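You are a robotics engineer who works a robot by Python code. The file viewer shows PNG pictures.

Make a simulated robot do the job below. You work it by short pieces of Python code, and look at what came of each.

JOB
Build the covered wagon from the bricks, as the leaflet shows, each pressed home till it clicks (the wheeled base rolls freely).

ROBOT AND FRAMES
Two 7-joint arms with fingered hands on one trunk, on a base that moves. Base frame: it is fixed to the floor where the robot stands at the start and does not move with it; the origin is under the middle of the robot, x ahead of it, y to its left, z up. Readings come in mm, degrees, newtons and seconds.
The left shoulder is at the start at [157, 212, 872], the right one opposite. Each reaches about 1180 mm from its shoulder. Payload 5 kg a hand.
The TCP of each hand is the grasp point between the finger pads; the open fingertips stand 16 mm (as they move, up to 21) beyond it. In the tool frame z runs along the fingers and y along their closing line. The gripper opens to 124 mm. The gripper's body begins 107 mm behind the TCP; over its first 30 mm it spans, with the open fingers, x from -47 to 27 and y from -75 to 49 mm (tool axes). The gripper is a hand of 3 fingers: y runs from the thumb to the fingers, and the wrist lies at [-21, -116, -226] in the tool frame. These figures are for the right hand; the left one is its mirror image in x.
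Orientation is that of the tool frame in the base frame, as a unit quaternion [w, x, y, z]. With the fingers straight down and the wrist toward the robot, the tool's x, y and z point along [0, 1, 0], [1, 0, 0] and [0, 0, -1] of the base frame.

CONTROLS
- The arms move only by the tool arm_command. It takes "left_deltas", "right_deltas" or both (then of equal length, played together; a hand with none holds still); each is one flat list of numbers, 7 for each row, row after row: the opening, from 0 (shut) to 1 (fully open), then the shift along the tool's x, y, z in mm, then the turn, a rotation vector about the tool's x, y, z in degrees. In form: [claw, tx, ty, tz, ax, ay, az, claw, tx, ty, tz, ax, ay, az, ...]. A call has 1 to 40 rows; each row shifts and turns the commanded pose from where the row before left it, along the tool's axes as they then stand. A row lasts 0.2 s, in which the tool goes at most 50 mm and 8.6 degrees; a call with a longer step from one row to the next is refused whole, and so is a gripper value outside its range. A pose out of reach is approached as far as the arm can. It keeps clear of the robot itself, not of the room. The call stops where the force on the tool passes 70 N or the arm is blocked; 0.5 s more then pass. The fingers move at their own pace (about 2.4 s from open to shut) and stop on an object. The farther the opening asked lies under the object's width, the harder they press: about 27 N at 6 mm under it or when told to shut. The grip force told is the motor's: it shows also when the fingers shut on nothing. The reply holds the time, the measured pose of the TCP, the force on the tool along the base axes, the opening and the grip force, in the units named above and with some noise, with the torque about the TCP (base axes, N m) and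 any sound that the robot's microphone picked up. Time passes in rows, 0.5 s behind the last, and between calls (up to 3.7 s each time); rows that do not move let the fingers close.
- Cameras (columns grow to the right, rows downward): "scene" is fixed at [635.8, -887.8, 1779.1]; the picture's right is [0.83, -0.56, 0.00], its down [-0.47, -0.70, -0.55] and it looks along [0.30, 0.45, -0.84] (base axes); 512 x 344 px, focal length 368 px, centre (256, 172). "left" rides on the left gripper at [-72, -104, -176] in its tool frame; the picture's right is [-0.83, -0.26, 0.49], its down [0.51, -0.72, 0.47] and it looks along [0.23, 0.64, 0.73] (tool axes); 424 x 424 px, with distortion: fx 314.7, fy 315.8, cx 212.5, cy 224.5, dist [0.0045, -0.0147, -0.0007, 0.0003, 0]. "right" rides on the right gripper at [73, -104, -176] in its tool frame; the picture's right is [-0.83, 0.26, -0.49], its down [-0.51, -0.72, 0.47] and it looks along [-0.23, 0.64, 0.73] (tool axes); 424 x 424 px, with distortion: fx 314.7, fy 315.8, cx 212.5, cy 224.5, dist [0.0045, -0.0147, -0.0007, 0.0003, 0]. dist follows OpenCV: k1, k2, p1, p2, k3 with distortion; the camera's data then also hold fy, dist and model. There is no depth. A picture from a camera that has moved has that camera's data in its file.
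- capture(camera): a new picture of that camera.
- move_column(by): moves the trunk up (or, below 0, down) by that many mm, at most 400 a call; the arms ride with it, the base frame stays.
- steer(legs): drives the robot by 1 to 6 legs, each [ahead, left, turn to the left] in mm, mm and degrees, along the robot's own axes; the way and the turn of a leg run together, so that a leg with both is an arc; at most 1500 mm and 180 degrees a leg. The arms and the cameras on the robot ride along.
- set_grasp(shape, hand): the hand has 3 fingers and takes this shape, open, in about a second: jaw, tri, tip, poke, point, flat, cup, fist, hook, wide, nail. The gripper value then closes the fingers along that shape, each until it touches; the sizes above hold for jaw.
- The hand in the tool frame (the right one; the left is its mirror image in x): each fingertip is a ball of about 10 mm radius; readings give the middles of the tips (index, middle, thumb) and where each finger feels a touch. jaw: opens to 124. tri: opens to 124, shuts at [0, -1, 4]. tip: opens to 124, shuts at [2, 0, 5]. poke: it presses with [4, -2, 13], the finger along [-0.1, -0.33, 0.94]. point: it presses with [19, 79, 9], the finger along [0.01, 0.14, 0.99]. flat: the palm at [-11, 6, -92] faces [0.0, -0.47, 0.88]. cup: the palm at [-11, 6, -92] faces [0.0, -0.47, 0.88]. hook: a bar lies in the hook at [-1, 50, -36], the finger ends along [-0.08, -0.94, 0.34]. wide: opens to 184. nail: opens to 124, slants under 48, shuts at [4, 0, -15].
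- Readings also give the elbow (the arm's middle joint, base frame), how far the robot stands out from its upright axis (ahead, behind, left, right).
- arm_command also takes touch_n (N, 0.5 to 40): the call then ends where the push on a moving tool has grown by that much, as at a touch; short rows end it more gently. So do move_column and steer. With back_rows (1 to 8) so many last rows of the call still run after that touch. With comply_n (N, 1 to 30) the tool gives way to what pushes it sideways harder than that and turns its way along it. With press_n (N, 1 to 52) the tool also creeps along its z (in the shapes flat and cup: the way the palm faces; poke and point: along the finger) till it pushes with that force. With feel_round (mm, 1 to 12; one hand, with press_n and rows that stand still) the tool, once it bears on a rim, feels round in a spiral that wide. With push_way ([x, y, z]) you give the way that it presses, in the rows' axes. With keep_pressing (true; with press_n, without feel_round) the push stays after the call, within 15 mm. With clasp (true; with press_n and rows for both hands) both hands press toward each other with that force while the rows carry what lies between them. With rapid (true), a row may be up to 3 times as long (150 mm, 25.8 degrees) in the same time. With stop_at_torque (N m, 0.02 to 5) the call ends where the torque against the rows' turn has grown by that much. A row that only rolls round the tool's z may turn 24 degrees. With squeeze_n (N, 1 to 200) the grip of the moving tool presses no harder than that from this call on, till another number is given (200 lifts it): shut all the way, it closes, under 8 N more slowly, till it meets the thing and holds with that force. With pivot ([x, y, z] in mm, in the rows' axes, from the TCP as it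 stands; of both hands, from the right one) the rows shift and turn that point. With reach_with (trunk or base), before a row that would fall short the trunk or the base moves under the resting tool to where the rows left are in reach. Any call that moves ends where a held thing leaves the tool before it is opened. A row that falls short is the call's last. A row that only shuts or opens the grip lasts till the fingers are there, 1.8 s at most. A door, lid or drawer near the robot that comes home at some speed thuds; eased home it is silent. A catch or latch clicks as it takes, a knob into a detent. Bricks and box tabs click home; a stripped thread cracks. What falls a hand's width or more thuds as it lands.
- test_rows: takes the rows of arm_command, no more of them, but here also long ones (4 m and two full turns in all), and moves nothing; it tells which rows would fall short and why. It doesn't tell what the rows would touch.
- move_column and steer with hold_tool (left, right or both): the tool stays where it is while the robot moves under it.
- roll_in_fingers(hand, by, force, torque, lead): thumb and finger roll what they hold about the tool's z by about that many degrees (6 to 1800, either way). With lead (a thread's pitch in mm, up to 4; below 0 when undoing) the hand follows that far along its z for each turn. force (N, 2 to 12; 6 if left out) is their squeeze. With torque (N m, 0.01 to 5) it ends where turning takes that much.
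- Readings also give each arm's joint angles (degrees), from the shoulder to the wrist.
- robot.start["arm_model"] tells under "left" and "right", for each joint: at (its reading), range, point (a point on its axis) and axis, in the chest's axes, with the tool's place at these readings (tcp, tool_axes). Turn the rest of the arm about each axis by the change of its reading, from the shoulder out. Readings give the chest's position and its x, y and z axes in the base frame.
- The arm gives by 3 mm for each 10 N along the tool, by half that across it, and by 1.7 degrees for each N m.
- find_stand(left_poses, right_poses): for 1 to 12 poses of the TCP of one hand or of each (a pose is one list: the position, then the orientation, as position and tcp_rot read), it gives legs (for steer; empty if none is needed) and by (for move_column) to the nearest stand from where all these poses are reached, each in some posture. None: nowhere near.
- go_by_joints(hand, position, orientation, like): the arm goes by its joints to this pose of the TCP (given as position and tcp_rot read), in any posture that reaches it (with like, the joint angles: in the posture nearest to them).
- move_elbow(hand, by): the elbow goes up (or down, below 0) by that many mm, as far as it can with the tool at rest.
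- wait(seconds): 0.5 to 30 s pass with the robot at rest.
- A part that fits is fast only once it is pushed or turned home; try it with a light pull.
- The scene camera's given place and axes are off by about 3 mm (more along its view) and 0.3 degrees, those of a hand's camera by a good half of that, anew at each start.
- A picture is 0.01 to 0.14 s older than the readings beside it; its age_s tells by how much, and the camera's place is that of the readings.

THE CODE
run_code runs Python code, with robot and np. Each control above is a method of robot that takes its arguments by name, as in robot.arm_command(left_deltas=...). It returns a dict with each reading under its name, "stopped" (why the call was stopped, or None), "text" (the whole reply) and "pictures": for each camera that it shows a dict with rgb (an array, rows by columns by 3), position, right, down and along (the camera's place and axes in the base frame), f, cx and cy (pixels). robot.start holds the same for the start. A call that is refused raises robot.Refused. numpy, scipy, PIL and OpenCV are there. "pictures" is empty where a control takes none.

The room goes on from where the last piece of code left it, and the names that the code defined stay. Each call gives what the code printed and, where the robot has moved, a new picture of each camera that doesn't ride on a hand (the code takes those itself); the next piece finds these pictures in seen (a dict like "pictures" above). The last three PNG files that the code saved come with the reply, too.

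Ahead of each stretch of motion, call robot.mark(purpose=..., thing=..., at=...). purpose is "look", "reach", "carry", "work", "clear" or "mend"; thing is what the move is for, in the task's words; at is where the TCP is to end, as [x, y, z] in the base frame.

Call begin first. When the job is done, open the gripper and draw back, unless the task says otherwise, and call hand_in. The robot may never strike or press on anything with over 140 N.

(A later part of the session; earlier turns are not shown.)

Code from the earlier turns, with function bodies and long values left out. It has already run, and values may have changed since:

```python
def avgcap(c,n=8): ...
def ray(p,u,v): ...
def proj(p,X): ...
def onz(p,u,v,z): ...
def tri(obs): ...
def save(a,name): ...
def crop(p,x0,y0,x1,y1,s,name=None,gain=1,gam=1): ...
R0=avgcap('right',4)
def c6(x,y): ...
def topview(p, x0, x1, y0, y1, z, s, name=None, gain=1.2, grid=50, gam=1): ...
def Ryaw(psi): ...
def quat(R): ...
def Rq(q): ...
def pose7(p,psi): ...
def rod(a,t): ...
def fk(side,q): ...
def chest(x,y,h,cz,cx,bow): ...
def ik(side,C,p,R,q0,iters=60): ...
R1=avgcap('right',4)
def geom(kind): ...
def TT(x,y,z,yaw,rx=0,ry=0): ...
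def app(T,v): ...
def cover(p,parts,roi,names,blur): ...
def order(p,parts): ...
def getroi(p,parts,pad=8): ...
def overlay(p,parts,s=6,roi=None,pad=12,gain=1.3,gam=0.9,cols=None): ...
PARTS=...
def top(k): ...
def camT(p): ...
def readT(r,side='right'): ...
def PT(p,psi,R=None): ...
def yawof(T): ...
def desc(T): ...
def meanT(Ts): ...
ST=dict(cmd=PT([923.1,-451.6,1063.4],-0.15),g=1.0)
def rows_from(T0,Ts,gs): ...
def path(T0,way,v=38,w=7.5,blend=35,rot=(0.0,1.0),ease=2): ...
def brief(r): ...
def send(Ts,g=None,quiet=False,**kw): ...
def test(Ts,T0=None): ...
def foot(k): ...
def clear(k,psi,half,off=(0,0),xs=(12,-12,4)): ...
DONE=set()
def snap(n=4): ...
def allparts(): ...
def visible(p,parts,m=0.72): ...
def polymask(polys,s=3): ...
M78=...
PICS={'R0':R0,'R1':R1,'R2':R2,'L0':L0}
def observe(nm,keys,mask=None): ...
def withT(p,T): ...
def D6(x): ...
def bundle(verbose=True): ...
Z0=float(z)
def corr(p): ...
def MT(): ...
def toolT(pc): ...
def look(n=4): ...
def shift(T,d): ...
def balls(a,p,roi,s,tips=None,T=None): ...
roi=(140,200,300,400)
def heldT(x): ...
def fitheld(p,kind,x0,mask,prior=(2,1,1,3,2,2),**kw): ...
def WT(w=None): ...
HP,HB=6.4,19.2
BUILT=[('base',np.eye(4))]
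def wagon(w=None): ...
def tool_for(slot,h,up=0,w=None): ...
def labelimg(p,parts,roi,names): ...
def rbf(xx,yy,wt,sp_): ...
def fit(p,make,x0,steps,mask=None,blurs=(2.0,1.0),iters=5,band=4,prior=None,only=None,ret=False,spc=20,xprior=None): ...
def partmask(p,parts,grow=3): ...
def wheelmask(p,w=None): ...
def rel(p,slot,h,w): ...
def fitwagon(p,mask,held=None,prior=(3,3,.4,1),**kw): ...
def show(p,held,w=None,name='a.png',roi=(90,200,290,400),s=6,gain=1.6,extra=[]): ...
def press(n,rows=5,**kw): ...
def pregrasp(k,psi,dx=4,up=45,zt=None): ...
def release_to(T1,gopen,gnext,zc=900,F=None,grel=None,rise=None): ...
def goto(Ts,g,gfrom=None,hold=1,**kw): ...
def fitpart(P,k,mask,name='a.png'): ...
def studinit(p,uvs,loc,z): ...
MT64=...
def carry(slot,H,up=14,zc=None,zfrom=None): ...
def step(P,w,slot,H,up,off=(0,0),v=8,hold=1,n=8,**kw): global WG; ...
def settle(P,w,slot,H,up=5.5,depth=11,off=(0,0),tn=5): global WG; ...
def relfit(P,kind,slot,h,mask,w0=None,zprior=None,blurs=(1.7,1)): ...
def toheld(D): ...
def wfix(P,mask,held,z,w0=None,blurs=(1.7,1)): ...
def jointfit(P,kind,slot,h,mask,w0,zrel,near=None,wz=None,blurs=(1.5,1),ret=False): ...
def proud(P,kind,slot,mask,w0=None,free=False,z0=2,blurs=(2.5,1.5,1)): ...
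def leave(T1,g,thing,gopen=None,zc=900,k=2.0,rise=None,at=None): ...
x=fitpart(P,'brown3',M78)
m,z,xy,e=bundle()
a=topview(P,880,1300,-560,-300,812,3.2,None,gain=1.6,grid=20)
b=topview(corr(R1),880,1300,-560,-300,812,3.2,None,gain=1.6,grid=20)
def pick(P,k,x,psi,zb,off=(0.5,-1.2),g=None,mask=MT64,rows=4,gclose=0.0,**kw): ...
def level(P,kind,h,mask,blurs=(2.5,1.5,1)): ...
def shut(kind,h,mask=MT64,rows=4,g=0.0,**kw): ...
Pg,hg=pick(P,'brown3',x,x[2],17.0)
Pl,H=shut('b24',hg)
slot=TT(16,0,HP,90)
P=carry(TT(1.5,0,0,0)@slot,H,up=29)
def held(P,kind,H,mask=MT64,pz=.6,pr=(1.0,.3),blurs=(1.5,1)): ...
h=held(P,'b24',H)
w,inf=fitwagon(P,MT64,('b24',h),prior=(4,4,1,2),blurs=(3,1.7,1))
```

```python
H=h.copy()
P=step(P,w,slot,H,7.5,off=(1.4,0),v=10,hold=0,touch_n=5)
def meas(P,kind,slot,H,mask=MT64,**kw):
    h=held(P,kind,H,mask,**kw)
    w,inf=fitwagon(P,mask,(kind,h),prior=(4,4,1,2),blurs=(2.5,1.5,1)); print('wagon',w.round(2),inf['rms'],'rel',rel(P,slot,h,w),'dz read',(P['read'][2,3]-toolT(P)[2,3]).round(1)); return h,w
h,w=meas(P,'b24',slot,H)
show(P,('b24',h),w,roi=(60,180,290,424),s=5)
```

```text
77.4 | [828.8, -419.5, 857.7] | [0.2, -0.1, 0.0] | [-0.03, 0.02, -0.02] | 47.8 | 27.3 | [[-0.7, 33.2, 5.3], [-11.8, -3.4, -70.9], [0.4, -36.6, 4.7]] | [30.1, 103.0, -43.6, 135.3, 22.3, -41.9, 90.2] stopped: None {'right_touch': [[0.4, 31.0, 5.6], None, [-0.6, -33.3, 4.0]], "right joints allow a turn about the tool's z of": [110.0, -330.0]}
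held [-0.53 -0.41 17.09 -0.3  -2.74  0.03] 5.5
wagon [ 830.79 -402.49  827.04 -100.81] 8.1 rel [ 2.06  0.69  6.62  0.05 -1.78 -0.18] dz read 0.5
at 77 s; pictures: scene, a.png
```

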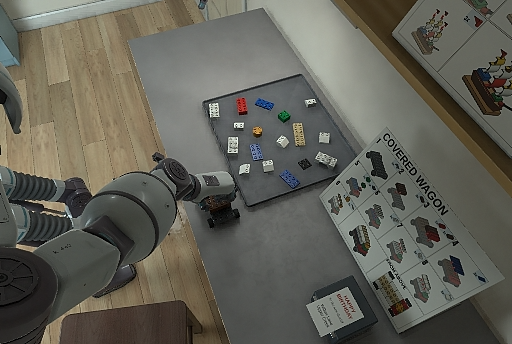

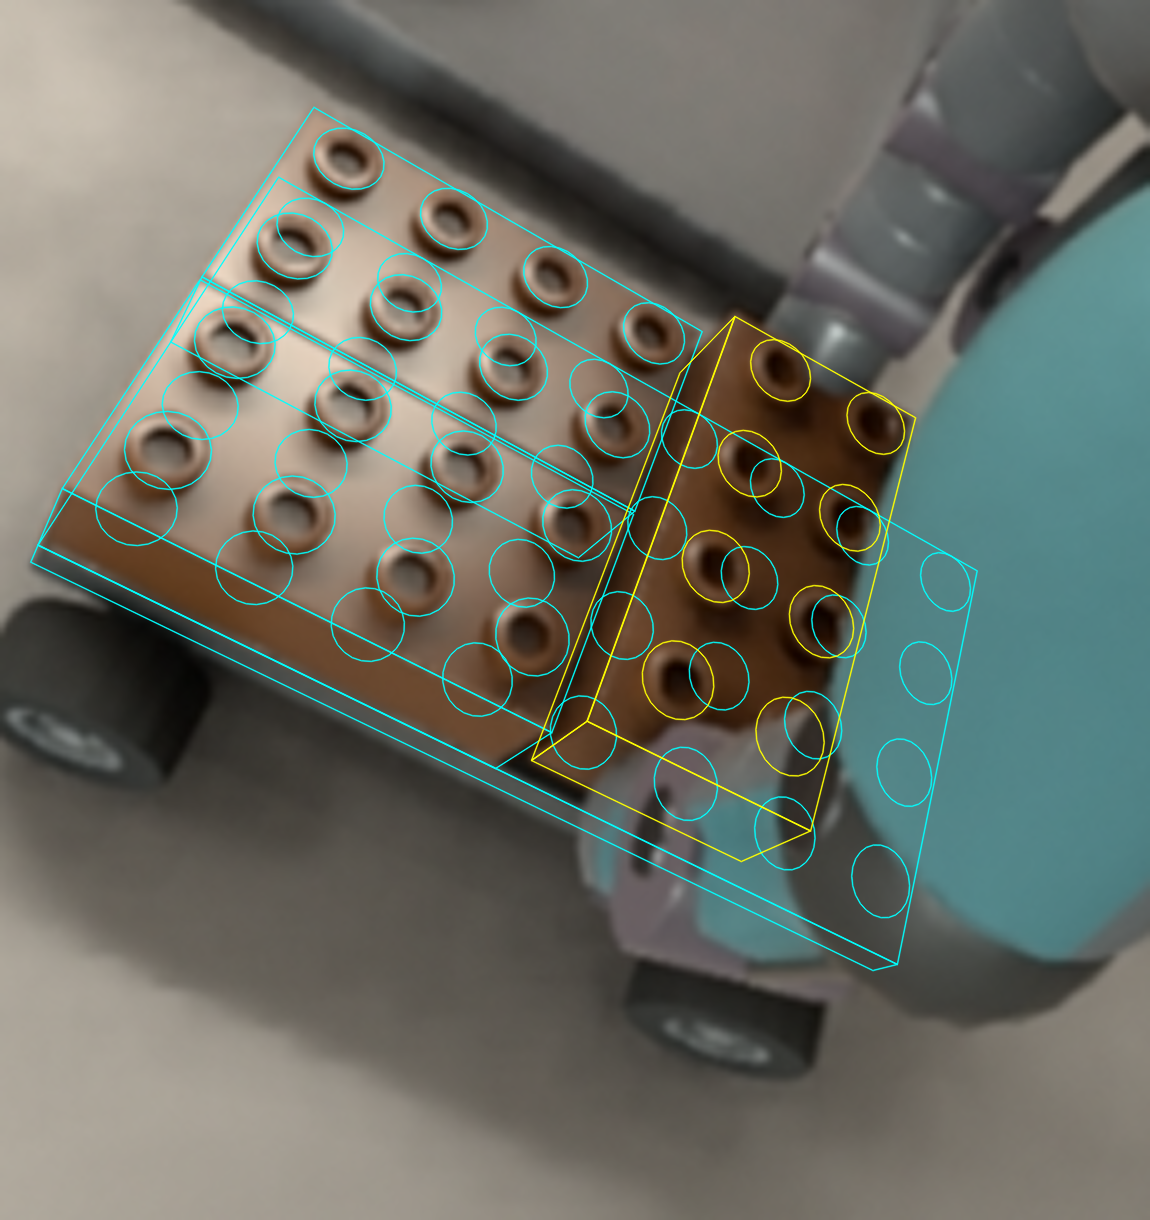

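```python
H=np.array([0.15,-0.25,17.5,0.0,-0.5,0.05]); print(rel(P,slot,H,w))
P=settle(P,w,slot,H,up=5.2,depth=10,off=(0.1,0))
w,inf=fitwagon(P,MT64,('b24',H),prior=(4,4,1,2),blurs=(2.5,1.5,1)); print('wagon',w.round(2),inf['rms'],'rel',rel(P,slot,H,w))
x,inf,mkp=jointfit(P,'b24',slot,H,MT64,w,2.8,wz=1)
crop(P,60,180,290,424,5,'a.png',1.8,.85);
```

```text
[1.38 0.85 6.22 0.04 0.46 0.12]
[827.3, -416.5, 853.0] [0.4, -0.1, 0.7] [-0.01, -0.02, -0.01] None stopped in row 5 (right hand): the force on the tool changed by as much as was asked; the commanded pose now lies on the row's line, as far along as the tool got
wagon [ 831.08 -400.73  827.24 -100.9 ] 7.8 rel [ 0.23 -0.15  1.84  0.04  0.03  0.2 ]
joint [ 8.3095e+02 -4.0068e+02  8.2752e+02 -1.0089e+02 -2.9000e-01 -7.3000e-01
  1.4000e-01] [0.04 0.02 0.07 0.04 0.07 0.09 0.24] 7.3
at 79 s; pictures: scene, a.png
```

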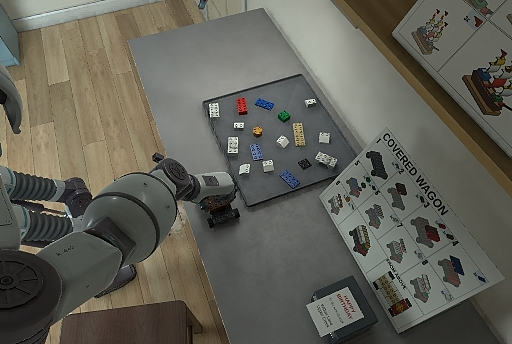

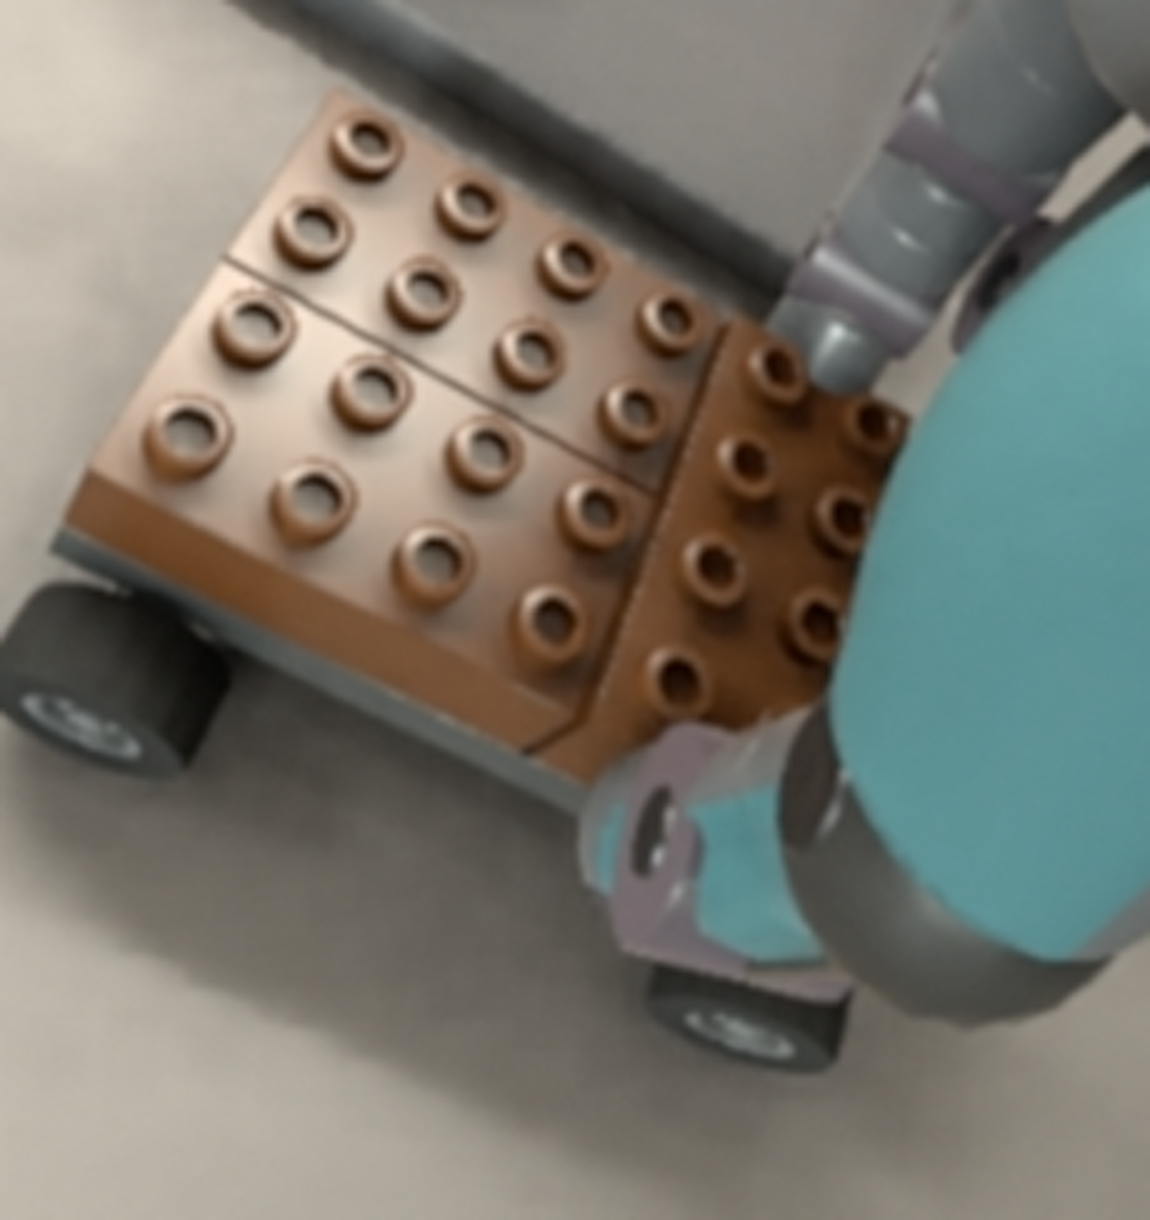

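```python
WG=w.copy()
r=press(36)
P=look(6); x=proud(P,'b24',slot,MT64,z0=1,blurs=(1.5,1))
crop(P,60,180,290,424,4,'a.png',1.8,.85);
```

```text
80.4 | [828.3, -416.6, 841.4] | [0.0, 0.6, 18.3] | [0.0, 0.02, 0.01] | 49.0 | 27.2 | [[-0.1, 33.2, 3.3], [-11.8, -3.4, -70.9], [0.1, -38.1, 5.0]] | [29.4, 100.4, -43.8, 134.4, 20.6, -43.2, 89.6] stopped: None {'left_mean force': [0.2, -0.01, 0.07], 'right_mean force': [-1.06, 0.1, 17.35], 'right_touch': [[-0.6, 31.1, 4.2], None, [0.3, -32.8, 3.8]], "right joints allow a turn about the tool's z of": [110.0, -330.0]}
wagon [ 830.91 -400.9   825.39 -100.52] part up [-0.22] [0.15] 7.7
at 81 s; pictures: scene, a.png
```

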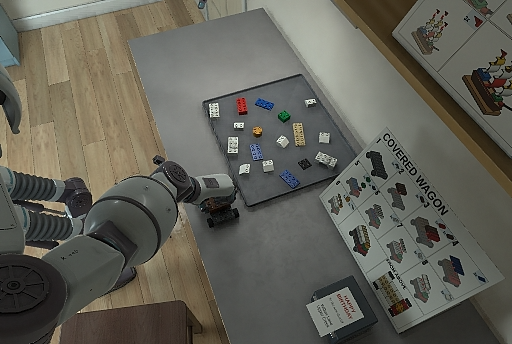

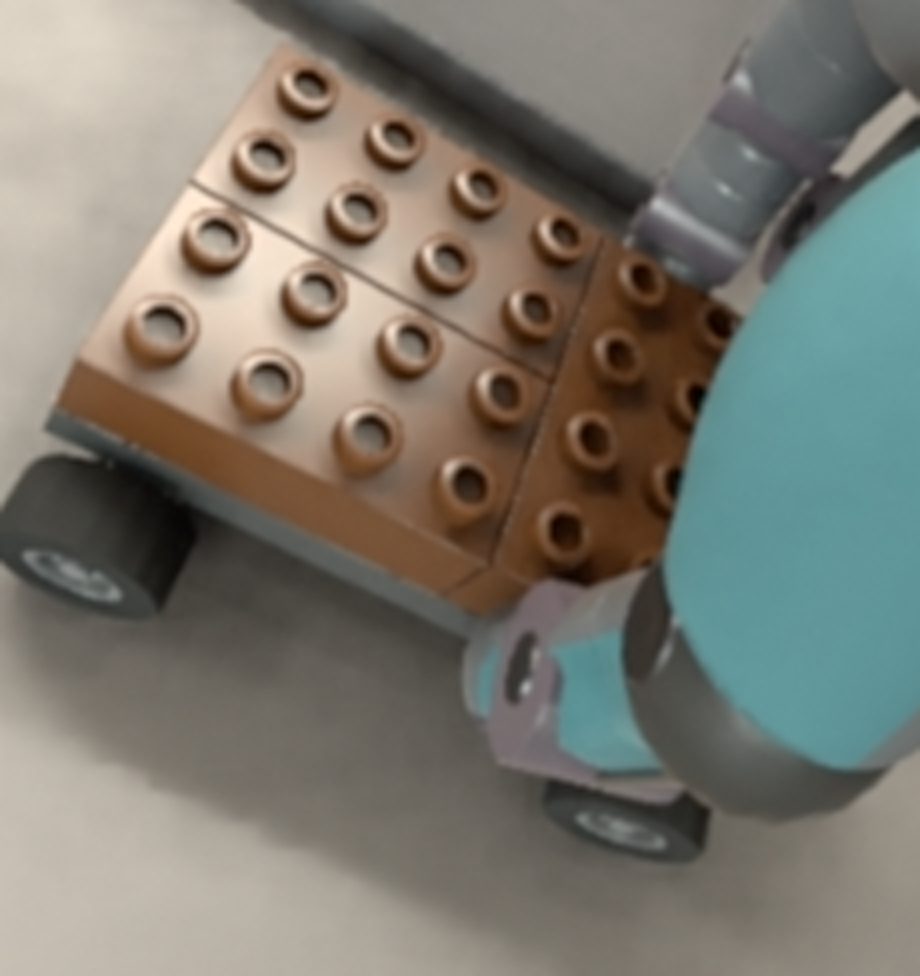

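```python
print(r['text'][-200:])
r=robot.wait(seconds=0.5); ST['r']=r; brief(r)
P=look(10); x=proud(P,'b24',slot,MT64,z0=0.5,blurs=(1,)); x=proud(P,'b24',slot,MT64,x[:4],True,x[4],blurs=(1,))
crop(P,140,230,260,350,10,'a.png',2,.85);
```

```text
, heading: [354.3, 29.0, -0.2]
stands out: [922.0, 260.0, 563.0, 772.0]
chest position: [403.1, 33.4, 1274.3]
chest axes: [[0.9075, -0.0015, -0.4201], [0.0012, 1.0, -0.0011], [0.4201, 0.0005, 0.9075]]
81.2 | [828.3, -416.9, 841.4] | [-0.7, -0.6, 17.5] | [0.05, 0.0, 0.0] | 49.0 | 27.3 | [[-0.1, 33.2, 3.3], [-11.8, -3.4, -70.9], [0.1, -38.1, 5.0]] | [29.4, 100.4, -43.9, 134.4, 20.6, -43.3, 89.7] stopped: None {'left_mean force': [0.04, 0.01, 0.0], 'right_mean force': [-0.45, 0.2, 18.35], 'right_touch': [[0.0, 31.0, 3.9], None, [0.2, -33.2, 4.2]]}
wagon [ 831.22 -400.99  824.93 -100.55] part up [2.74] [0.23] 7.9
wagon [ 830.8  -400.88  825.53 -100.58] part up [ 2.24 -0.25  1.24  0.41] [0.64 0.25 0.35 0.35] 7.7
at 81 s; pictures: scene, a.png
```

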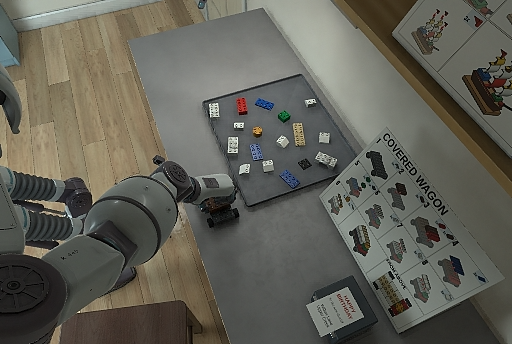

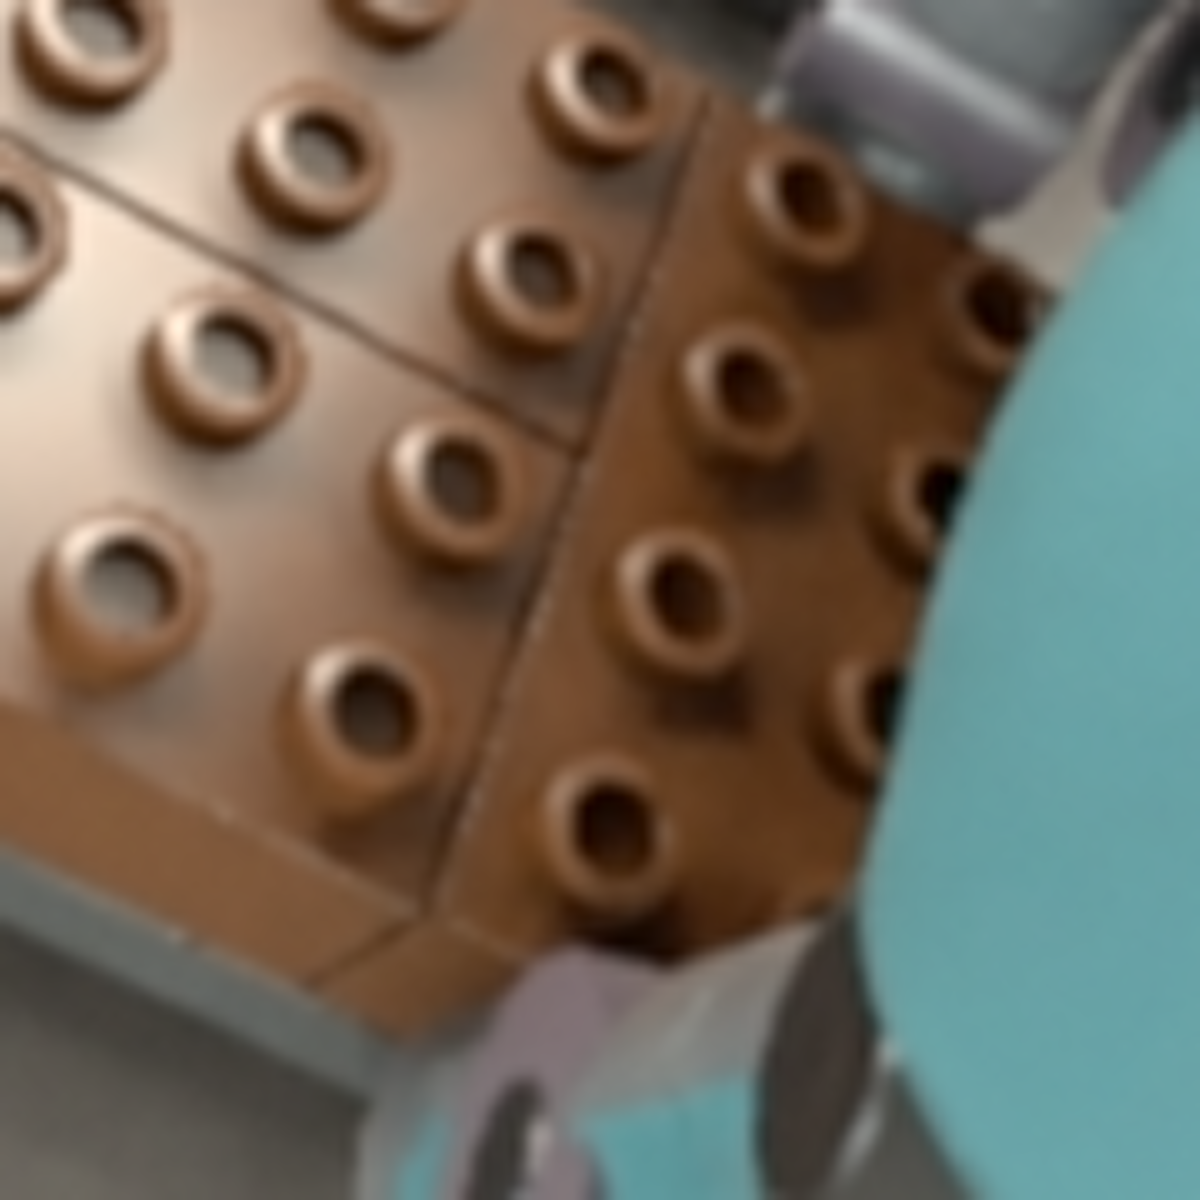

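```python
def toppress(P,c,psi,gopen=0.56,gp=0.15,F=36,rows=5,cur=None,off=(-1.5,0.8),k=2.0,hz=None,lookfirst=False):
    """c: middle of the part's top face; open, rise over it, close, press"""
    robot.mark(purpose="work",thing=ST['thing'],at=[round(float(v)) for v in c+[0,0,15]])
    cur=toolT(P) if cur is None else cur; d=max(ST['r']['right_contact_force'][2],0)/k; d=d if d>0.8 else 0
    ST['cmd']=shift(cur,[0,0,-d]); pre=[shift(cur,[0,0,-d/2]),cur] if d>4 else [cur] if d else []
    send(pre+[cur],g=[ST['g']]*len(pre)+[gopen],quiet=True)
    T1=PT(c+[0,0,hz or 25]+Ryaw(psi)@[off[0],off[1],0],psi); up=cur.copy(); up[2,3]=T1[2,3]+1
    Ts=path(cur,[up],v=14,ease=1); n=max(2,int(np.ceil(abs(gopen-gp)*12))-1)
    Ts2=[meanT([up]*(n-i-1)+[T1]*(i+1)) for i in range(n)]
    send(Ts+Ts2,g=[gopen]*len(Ts)+[gp]*n,quiet=True); Pq=look(6)
    if lookfirst: return Pq
    r=press(F,rows); return Pq
WG=np.array([830.9,-400.9,825.5,-100.55])
Pq=toppress(P,app(WT()@slot,[0,0,HB]),-10.5)
P=look(8)
save(np.hstack([crop(p,130,220,290,400,5,gain=2,gam=.85) for p in(Pq,P)]),'a.png')
```

```text
86.5 | [827.8, -417.4, 867.4] | [-2.2, 0.4, 34.5] | [0.21, 0.06, -0.03] | 17.1 | 0.0 | [[3.4, 14.1, 3.2], [-12.7, -3.2, -57.2], [0.9, -16.7, 2.8]] | [29.9, 102.9, -42.0, 135.8, 24.5, -43.6, 88.2] stopped: None {'left_mean force': [0.24, 0.06, 0.06], 'right_mean force': [-0.94, 0.28, 16.58], 'right_touch': [[6.7, 17.1, 14.5], None, [3.1, -19.4, 15.2]], "right joints allow a turn about the tool's z of": [110.0, -330.0], 'heard': 'click'}
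at 86 s; pictures: scene, a.png
```

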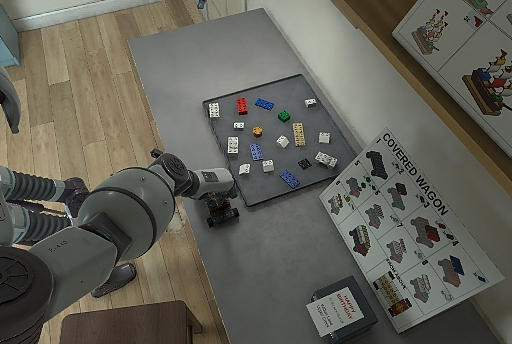

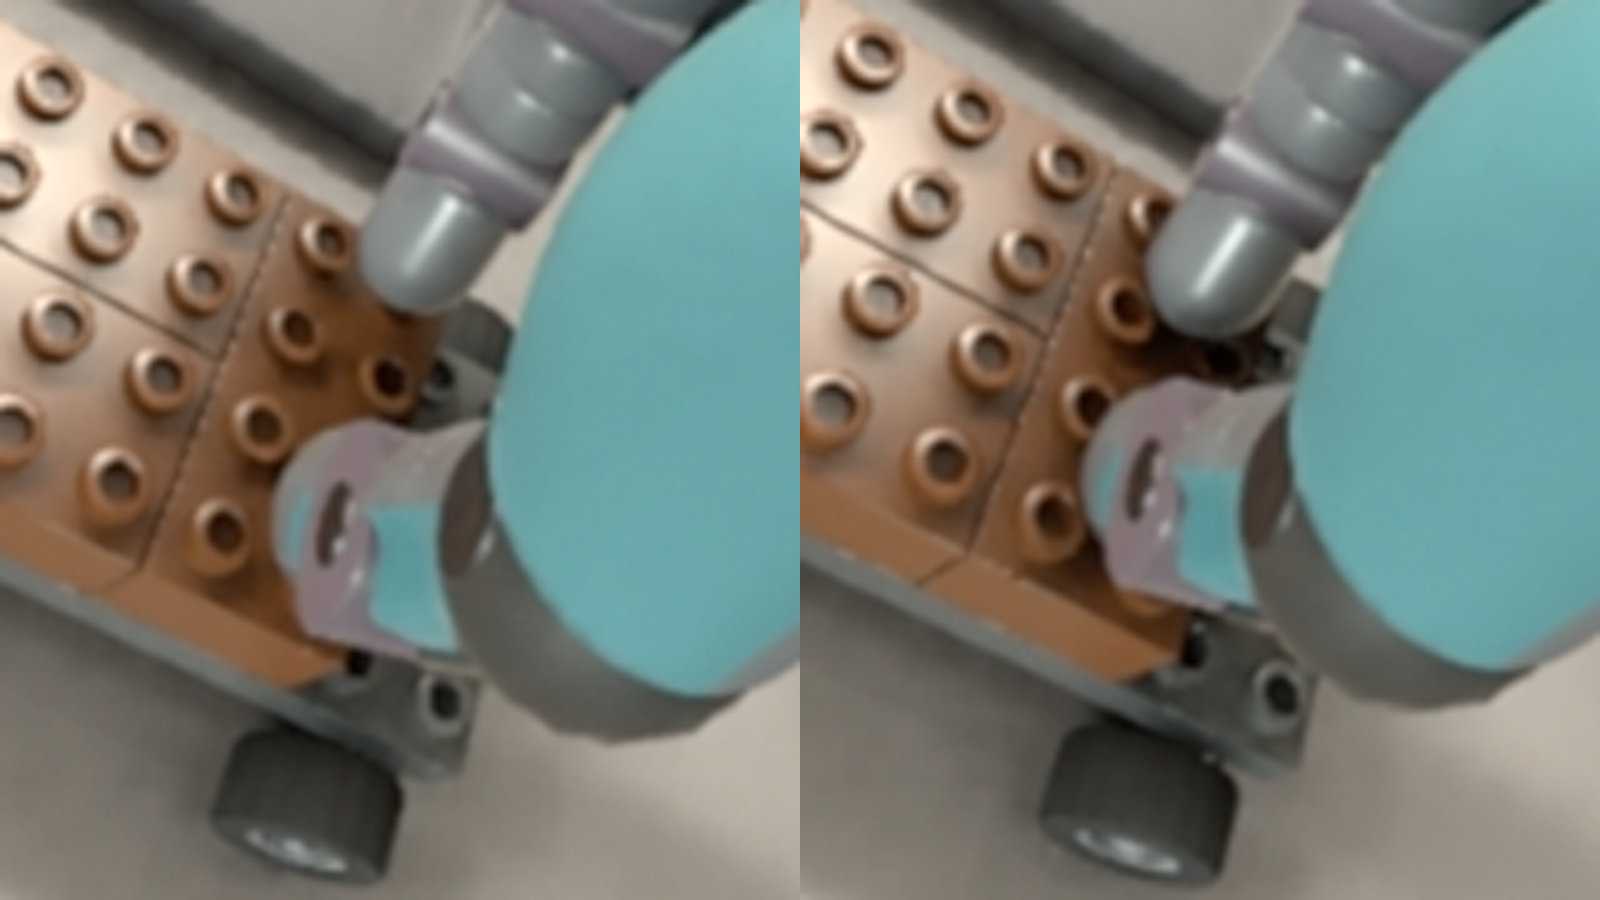

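```python
BUILT.append(('b24',slot.copy())); DONE.add('brown3')
def onplane(p,u,v,T,axis,val):
    Ti=np.linalg.inv(T); o=app(Ti,p['position']); d=Ti[:3,:3]@ray(p,u,v); return o+d*(val-o[axis])/d[axis]
W0=TT(828.3,-401.5,826.0,-99.9)
for yv in(-46,-50): print([onplane(corr(R0),u,v,W0,1,yv).round(1) for u,v in[(102.3,180.9),(150.7,219.0)]], onplane(P,130+(1143-800)/5,220+840/5,WT(),1,yv).round(1))
ST['now']=meanT([toolT(P),P['read']])
print(clear('red',64.6,36,xs=(0,0,0)))
P=leave(pregrasp('red',64.6,dx=-0.5),0.57,'red 2x4 brick')
x=fitpart(P,'red',M78)
```

```text
[array([-49.4, -46. , -10.9]), array([ 48.1, -46. , -11. ])] [ 45.3 -46.   -1.4]
[array([-47.9, -50. ,  -5.5]), array([ 48.4, -50. ,  -5.5])] [ 38.1 -50.   14.1]
[('i', np.float64(49.3), 'blue1'), ('m', np.float64(49.3), 'blue1'), ('t', np.float64(17.5), 's4')]
90.5 | [1105.0, -112.2, 871.9] | [0.5, 0.1, 0.1] | [-0.02, 0.01, 0.01] | 71.0 | 0.1 | [[0.1, 44.7, 4.4], [-12.7, -3.2, -57.2], [-0.2, -47.5, 3.9]] | [68.6, 38.5, -42.2, 94.8, 72.8, -72.5, -28.4] stopped: None {"right joints allow a turn about the tool's z of": [110.0, -150.0]}
aim [1103.93 -110.1   868.45   64.6     0.      0.  ] is [ 1.10497e+03 -1.13600e+02  8.70990e+02  6.45600e+01  3.70000e-01
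  7.00000e-02]
red [1103.5 -109.9   64.6] -> [1103.93 -110.68   64.86] [0.05 0.04 0.12] 4.3
at 91 s; pictures: scene, a.png
```

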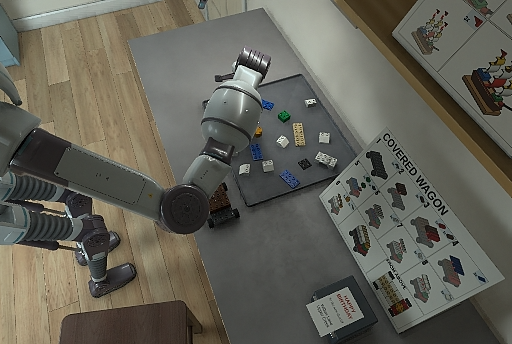

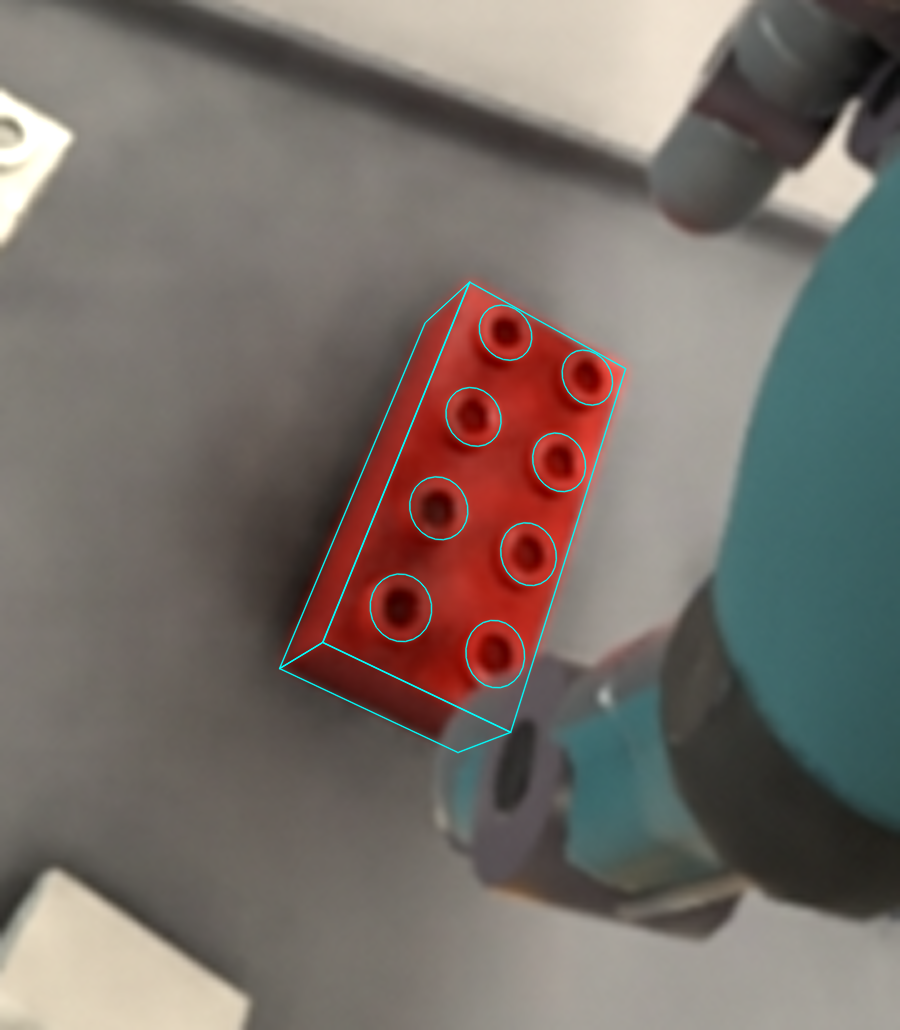

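```python
Pg,hg=pick(P,'red',x,x[2],18.0)
Pl,H=shut('b24',hg)
assert ST['r']['right_finger_force']>15 and ST['r']['right_grip_width']>44
slot=TT(48,0,HP,90); ST['cmd']=shift(toolT(Pl),[0,0,-2])
P=carry(TT(1.5,0,0,0)@slot,H,up=29)
h,w=meas(P,'b24',slot,H,pr=(.5,.3))
show(P,('b24',h),w,roi=(60,180,290,424),s=4)
```

```text
down [0.8, -0.2, -0.2] [[0.1, 44.7, 4.4], [-12.7, -3.2, -57.2], [-0.2, -47.5, 3.9]]
on tray: by height [ 0.11 -1.96 16.57  0.09 -0.14  0.15] 4.0 by scale [ 0.02 -1.78 16.86  0.2  -0.14  0.15] 4.0
93.6 | [1106.0, -108.2, 821.3] | [-0.1, -0.5, -0.4] | [0.01, -0.04, 0.04] | 48.8 | 27.4 | [[1.1, 33.1, 5.8], [-12.6, -3.6, -66.0], [-0.5, -37.0, 3.1]] | [65.6, 37.3, -42.9, 92.3, 71.3, -68.7, -31.2] stopped: None {'left_mean force': [-0.26, -0.08, -0.04], 'right_mean force': [0.06, 0.2, 1.23], 'right_touch': [[1.7, 31.0, 5.2], None, [-1.5, -32.7, 3.2]], "right joints allow a turn about the tool's z of": [120.0, -150.0]}
on tray: by height [ 0.51 -0.79 16.76  1.18 -0.06  0.13] 4.2 by scale [ 0.69 -1.02 16.33  1.29 -0.06  0.13] 4.2
97.4 | [822.7, -452.1, 881.5] | [-0.1, 0.2, -1.0] | [0.01, 0.0, -0.01] | 47.6 | 26.9 | [[0.3, 33.2, 4.5], [-12.8, -2.9, -71.1], [-1.6, -36.3, 4.2]] | [34.6, 108.3, -47.7, 134.8, 24.8, -37.7, 89.7] stopped: None {'right_touch': [[0.4, 29.6, 5.2], None, [-1.2, -33.3, 3.5]], "right joints allow a turn about the tool's z of": [110.0, -330.0]}
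aim [ 8.2255e+02 -4.5034e+02  8.7744e+02 -1.1790e+01 -1.3000e-01  7.0000e-02] is [ 8.2270e+02 -4.5281e+02  8.8071e+02 -1.1280e+01 -2.3000e-01 -8.0000e-02]
held [-0.11 -0.73 17.1   0.69 -0.81  0.28] 6.4
wagon [ 828.79 -402.22  826.86 -100.42] 8.1 rel [ 2.98  2.5  30.34 -0.05 -0.89 -0.18] dz read 0.8
at 97 s; pictures: scene, a.png
```

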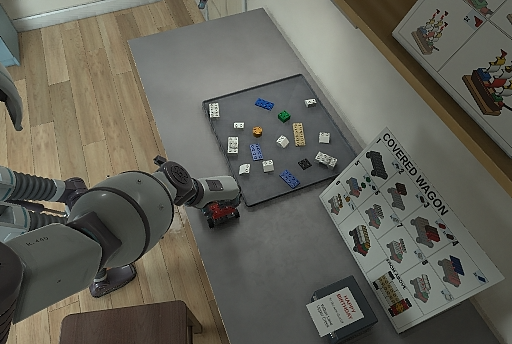

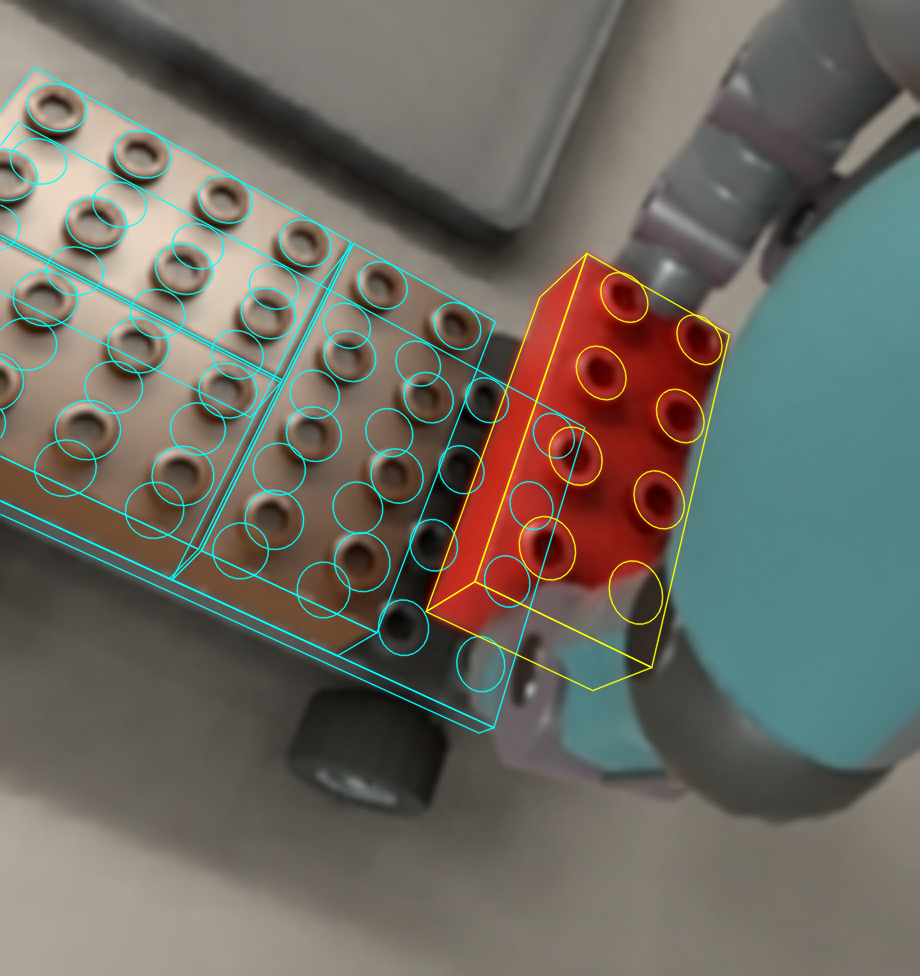

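```python
H=h.copy(); H[4]=-0.4
def wmeas(P,kind,slot,H,mask=MT64):
    w,inf=fitwagon(P,mask,(kind,H),prior=(4,4,1,2),blurs=(2.5,1.5,1)); rl=rel(P,slot,H,w); print('wagon',w.round(2),inf['rms'],'rel',rl); return w,rl
P=step(P,w,slot,H,7.5,off=(1.3,0),v=10,hold=0,touch_n=5,quiet=True); print(ST['r']['stopped'])
w,rl=wmeas(P,'b24',slot,H); assert ST['r']['stopped'] is None and abs(rl[0])<3 and abs(rl[1])<2.5
P=settle(P,w,slot,H,up=5.2,depth=10,off=(0.1,0))
w,rl=wmeas(P,'b24',slot,H)
crop(P,100,200,290,400,5,'a.png',1.8,.85);
```

```text
None
wagon [ 829.6  -402.42  826.05 -100.52] 8.7 rel [-0.27  0.24  7.18 -0.05 -0.04 -0.18]
[821.1, -449.9, 852.5] [0.9, -1.1, 0.7] [0.0, -0.03, 0.01] None stopped in row 4 (right hand): the force on the tool changed by as much as was asked; the commanded pose now lies on the row's line, as far along as the tool got
wagon [ 829.62 -402.59  826.12 -100.47] 8.4 rel [ 1.25 -0.22  2.85  0.11  0.01 -0.14]
at 100 s; pictures: scene, a.png
```

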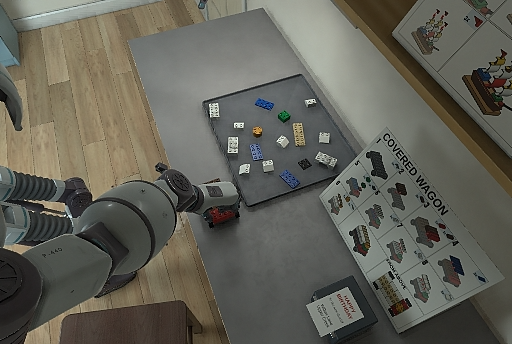

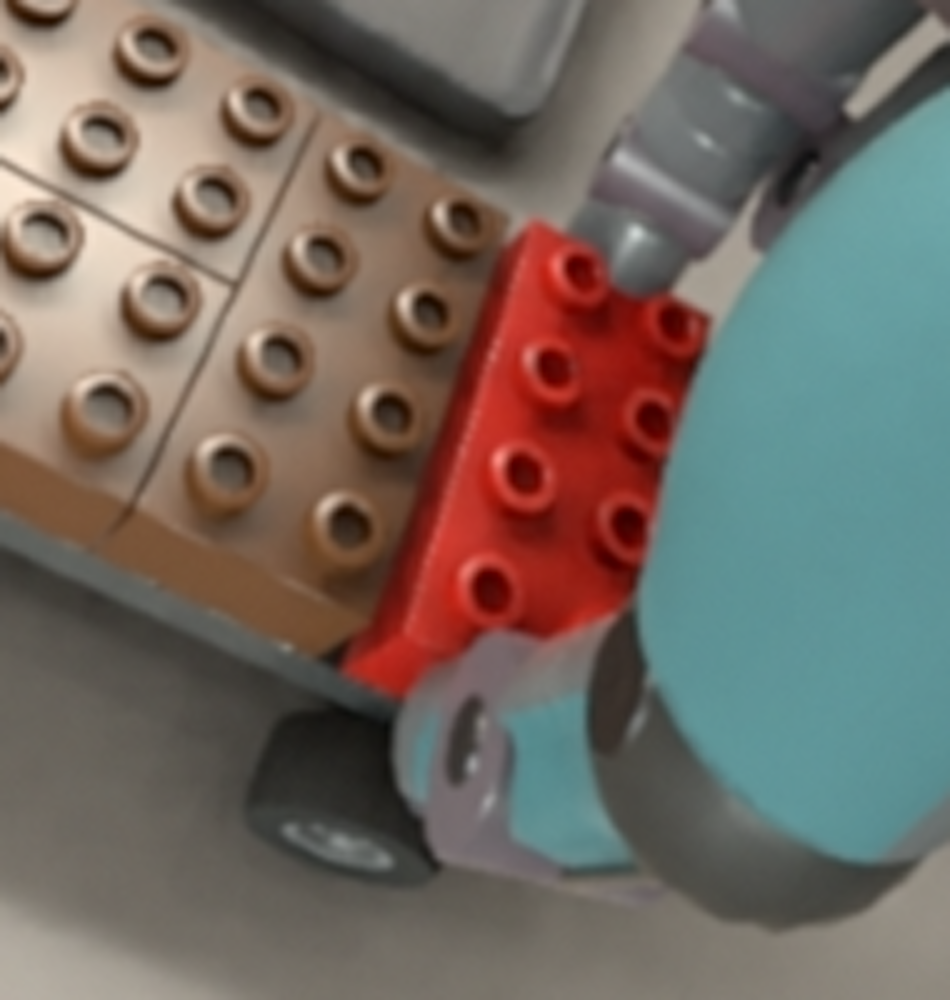

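```python
WG=w.copy(); ST['cmd']=toolT(P); cur=ST['cmd']
Ta=tool_for(TT(1.0,0,0,0)@slot,H,5.0); Tb=tool_for(TT(-0.2,0,0,0)@slot,H,5.0)
r=send([Ta,Tb,Tb]+[shift(Tb,[0,0,-2.*i]) for i in range(1,6)],touch_n=5,quiet=True); print(r['right_position'],r['stopped'])
P=look(6); w,rl=wmeas(P,'b24',slot,H)
crop(P,100,200,290,400,5,'a.png',1.8,.85);
```

```text
[821.3, -448.4, 852.5] stopped in row 6 (right hand): the force on the tool changed by as much as was asked; the commanded pose now lies on the row's line, as far along as the tool got
wagon [ 829.67 -400.53  827.32 -100.51] 8.7 rel [ 0.29 -0.32  2.63  0.07  0.04  0.36]
at 102 s; pictures: scene, a.png
```

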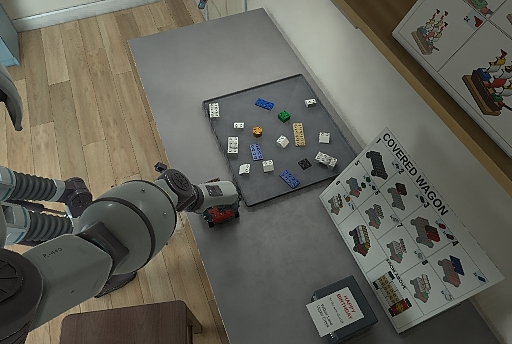

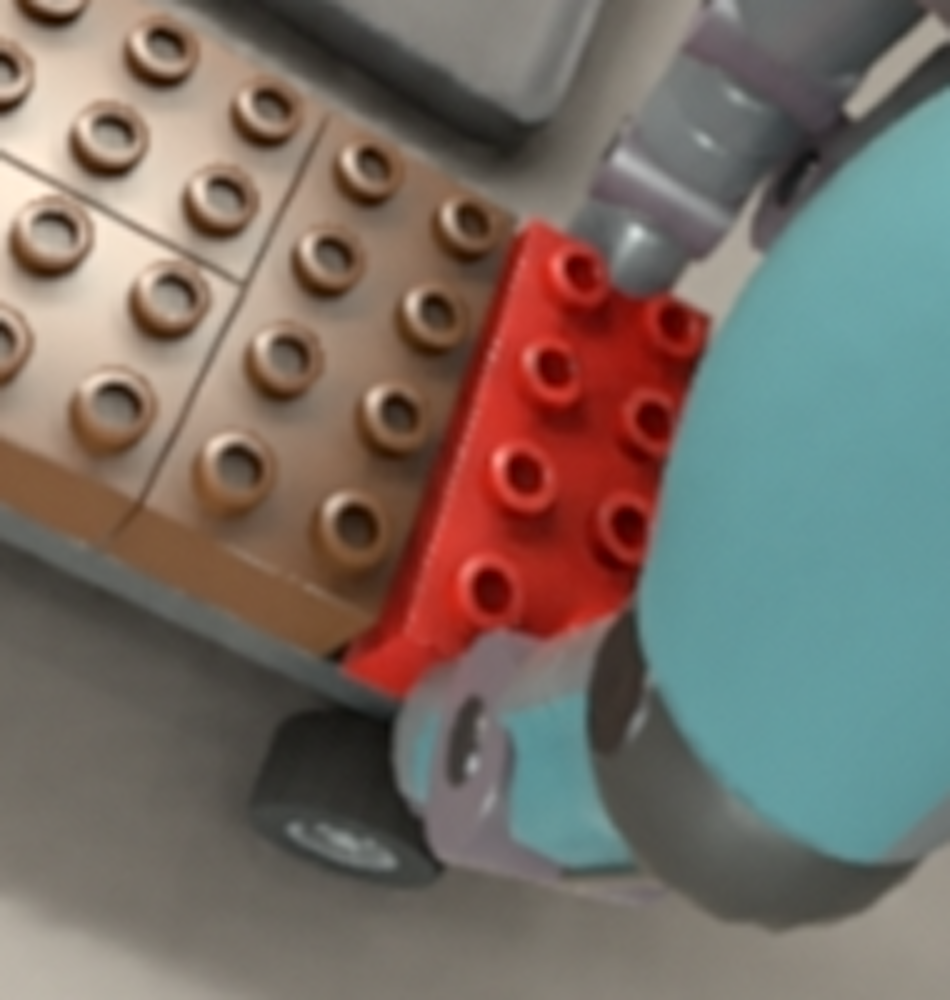

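```python
WG=w.copy()
Pq=toppress(P,app(WT(),[43.5,0,HP+HB+2.5]),WG[3]+90,off=(-2.3,0.8),hz=24,F=34)
P=look(8)
save(np.hstack([crop(p,130,220,290,400,5,gain=2,gam=.85) for p in(Pq,P)]),'a.png')
```

```text
106.9 | [823.5, -442.2, 867.3] | [-0.3, -0.2, 27.0] | [0.08, 0.0, 0.02] | 17.2 | 0.0 | [[2.6, 13.8, 3.7], [-12.7, -4.3, -56.3], [-0.4, -14.1, 1.8]] | [34.2, 105.7, -48.0, 134.2, 23.3, -38.4, 89.2] stopped: None {'left_mean force': [0.0, 0.15, 0.15], 'right_mean force': [-0.03, 0.12, 14.39], 'right_touch': [[4.5, 18.4, 10.8], None, [3.9, -17.3, 12.0]], "right joints allow a turn about the tool's z of": [110.0, -330.0]}
at 107 s; pictures: scene, a.png
```

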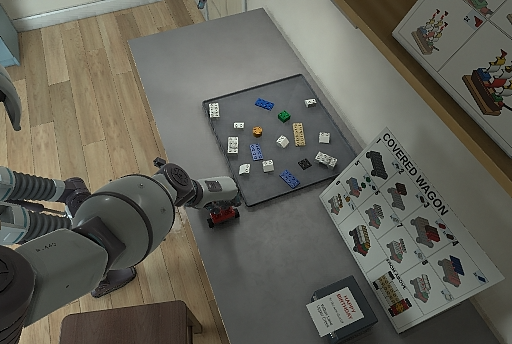

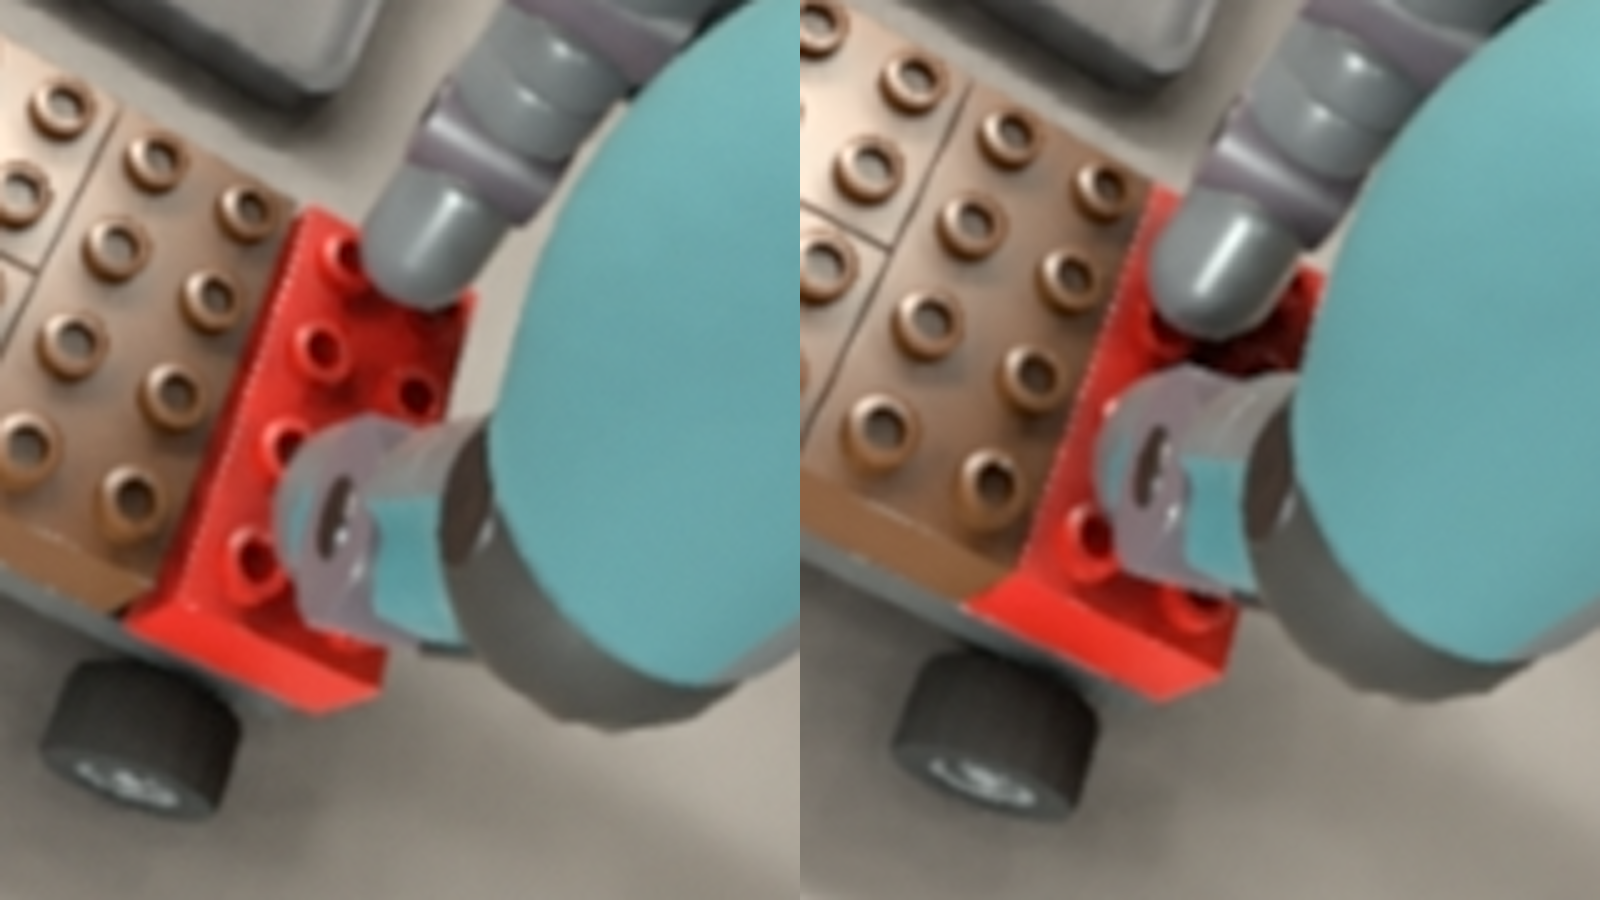

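```python
r=press(38,rows=3)
P=look(8); crop(P,130,220,290,400,5,'a.png',gain=2,gam=.85);
```

```text
108.0 | [823.7, -442.2, 867.5] | [-1.0, -0.1, 38.0] | [0.16, -0.05, 0.01] | 15.0 | 0.1 | [[2.7, 13.6, 3.9], [-12.7, -4.3, -56.3], [0.4, -15.2, 3.3]] | [34.3, 105.7, -48.2, 134.1, 22.9, -38.2, 89.5] stopped: None {'left_mean force': [0.14, -0.24, -0.04], 'right_mean force': [-0.91, 0.02, 34.87], 'right_touch': [[4.2, 18.6, 12.0], None, [3.6, -18.7, 11.1]], "right joints allow a turn about the tool's z of": [110.0, -330.0]}
at 108 s; pictures: scene, a.png
```

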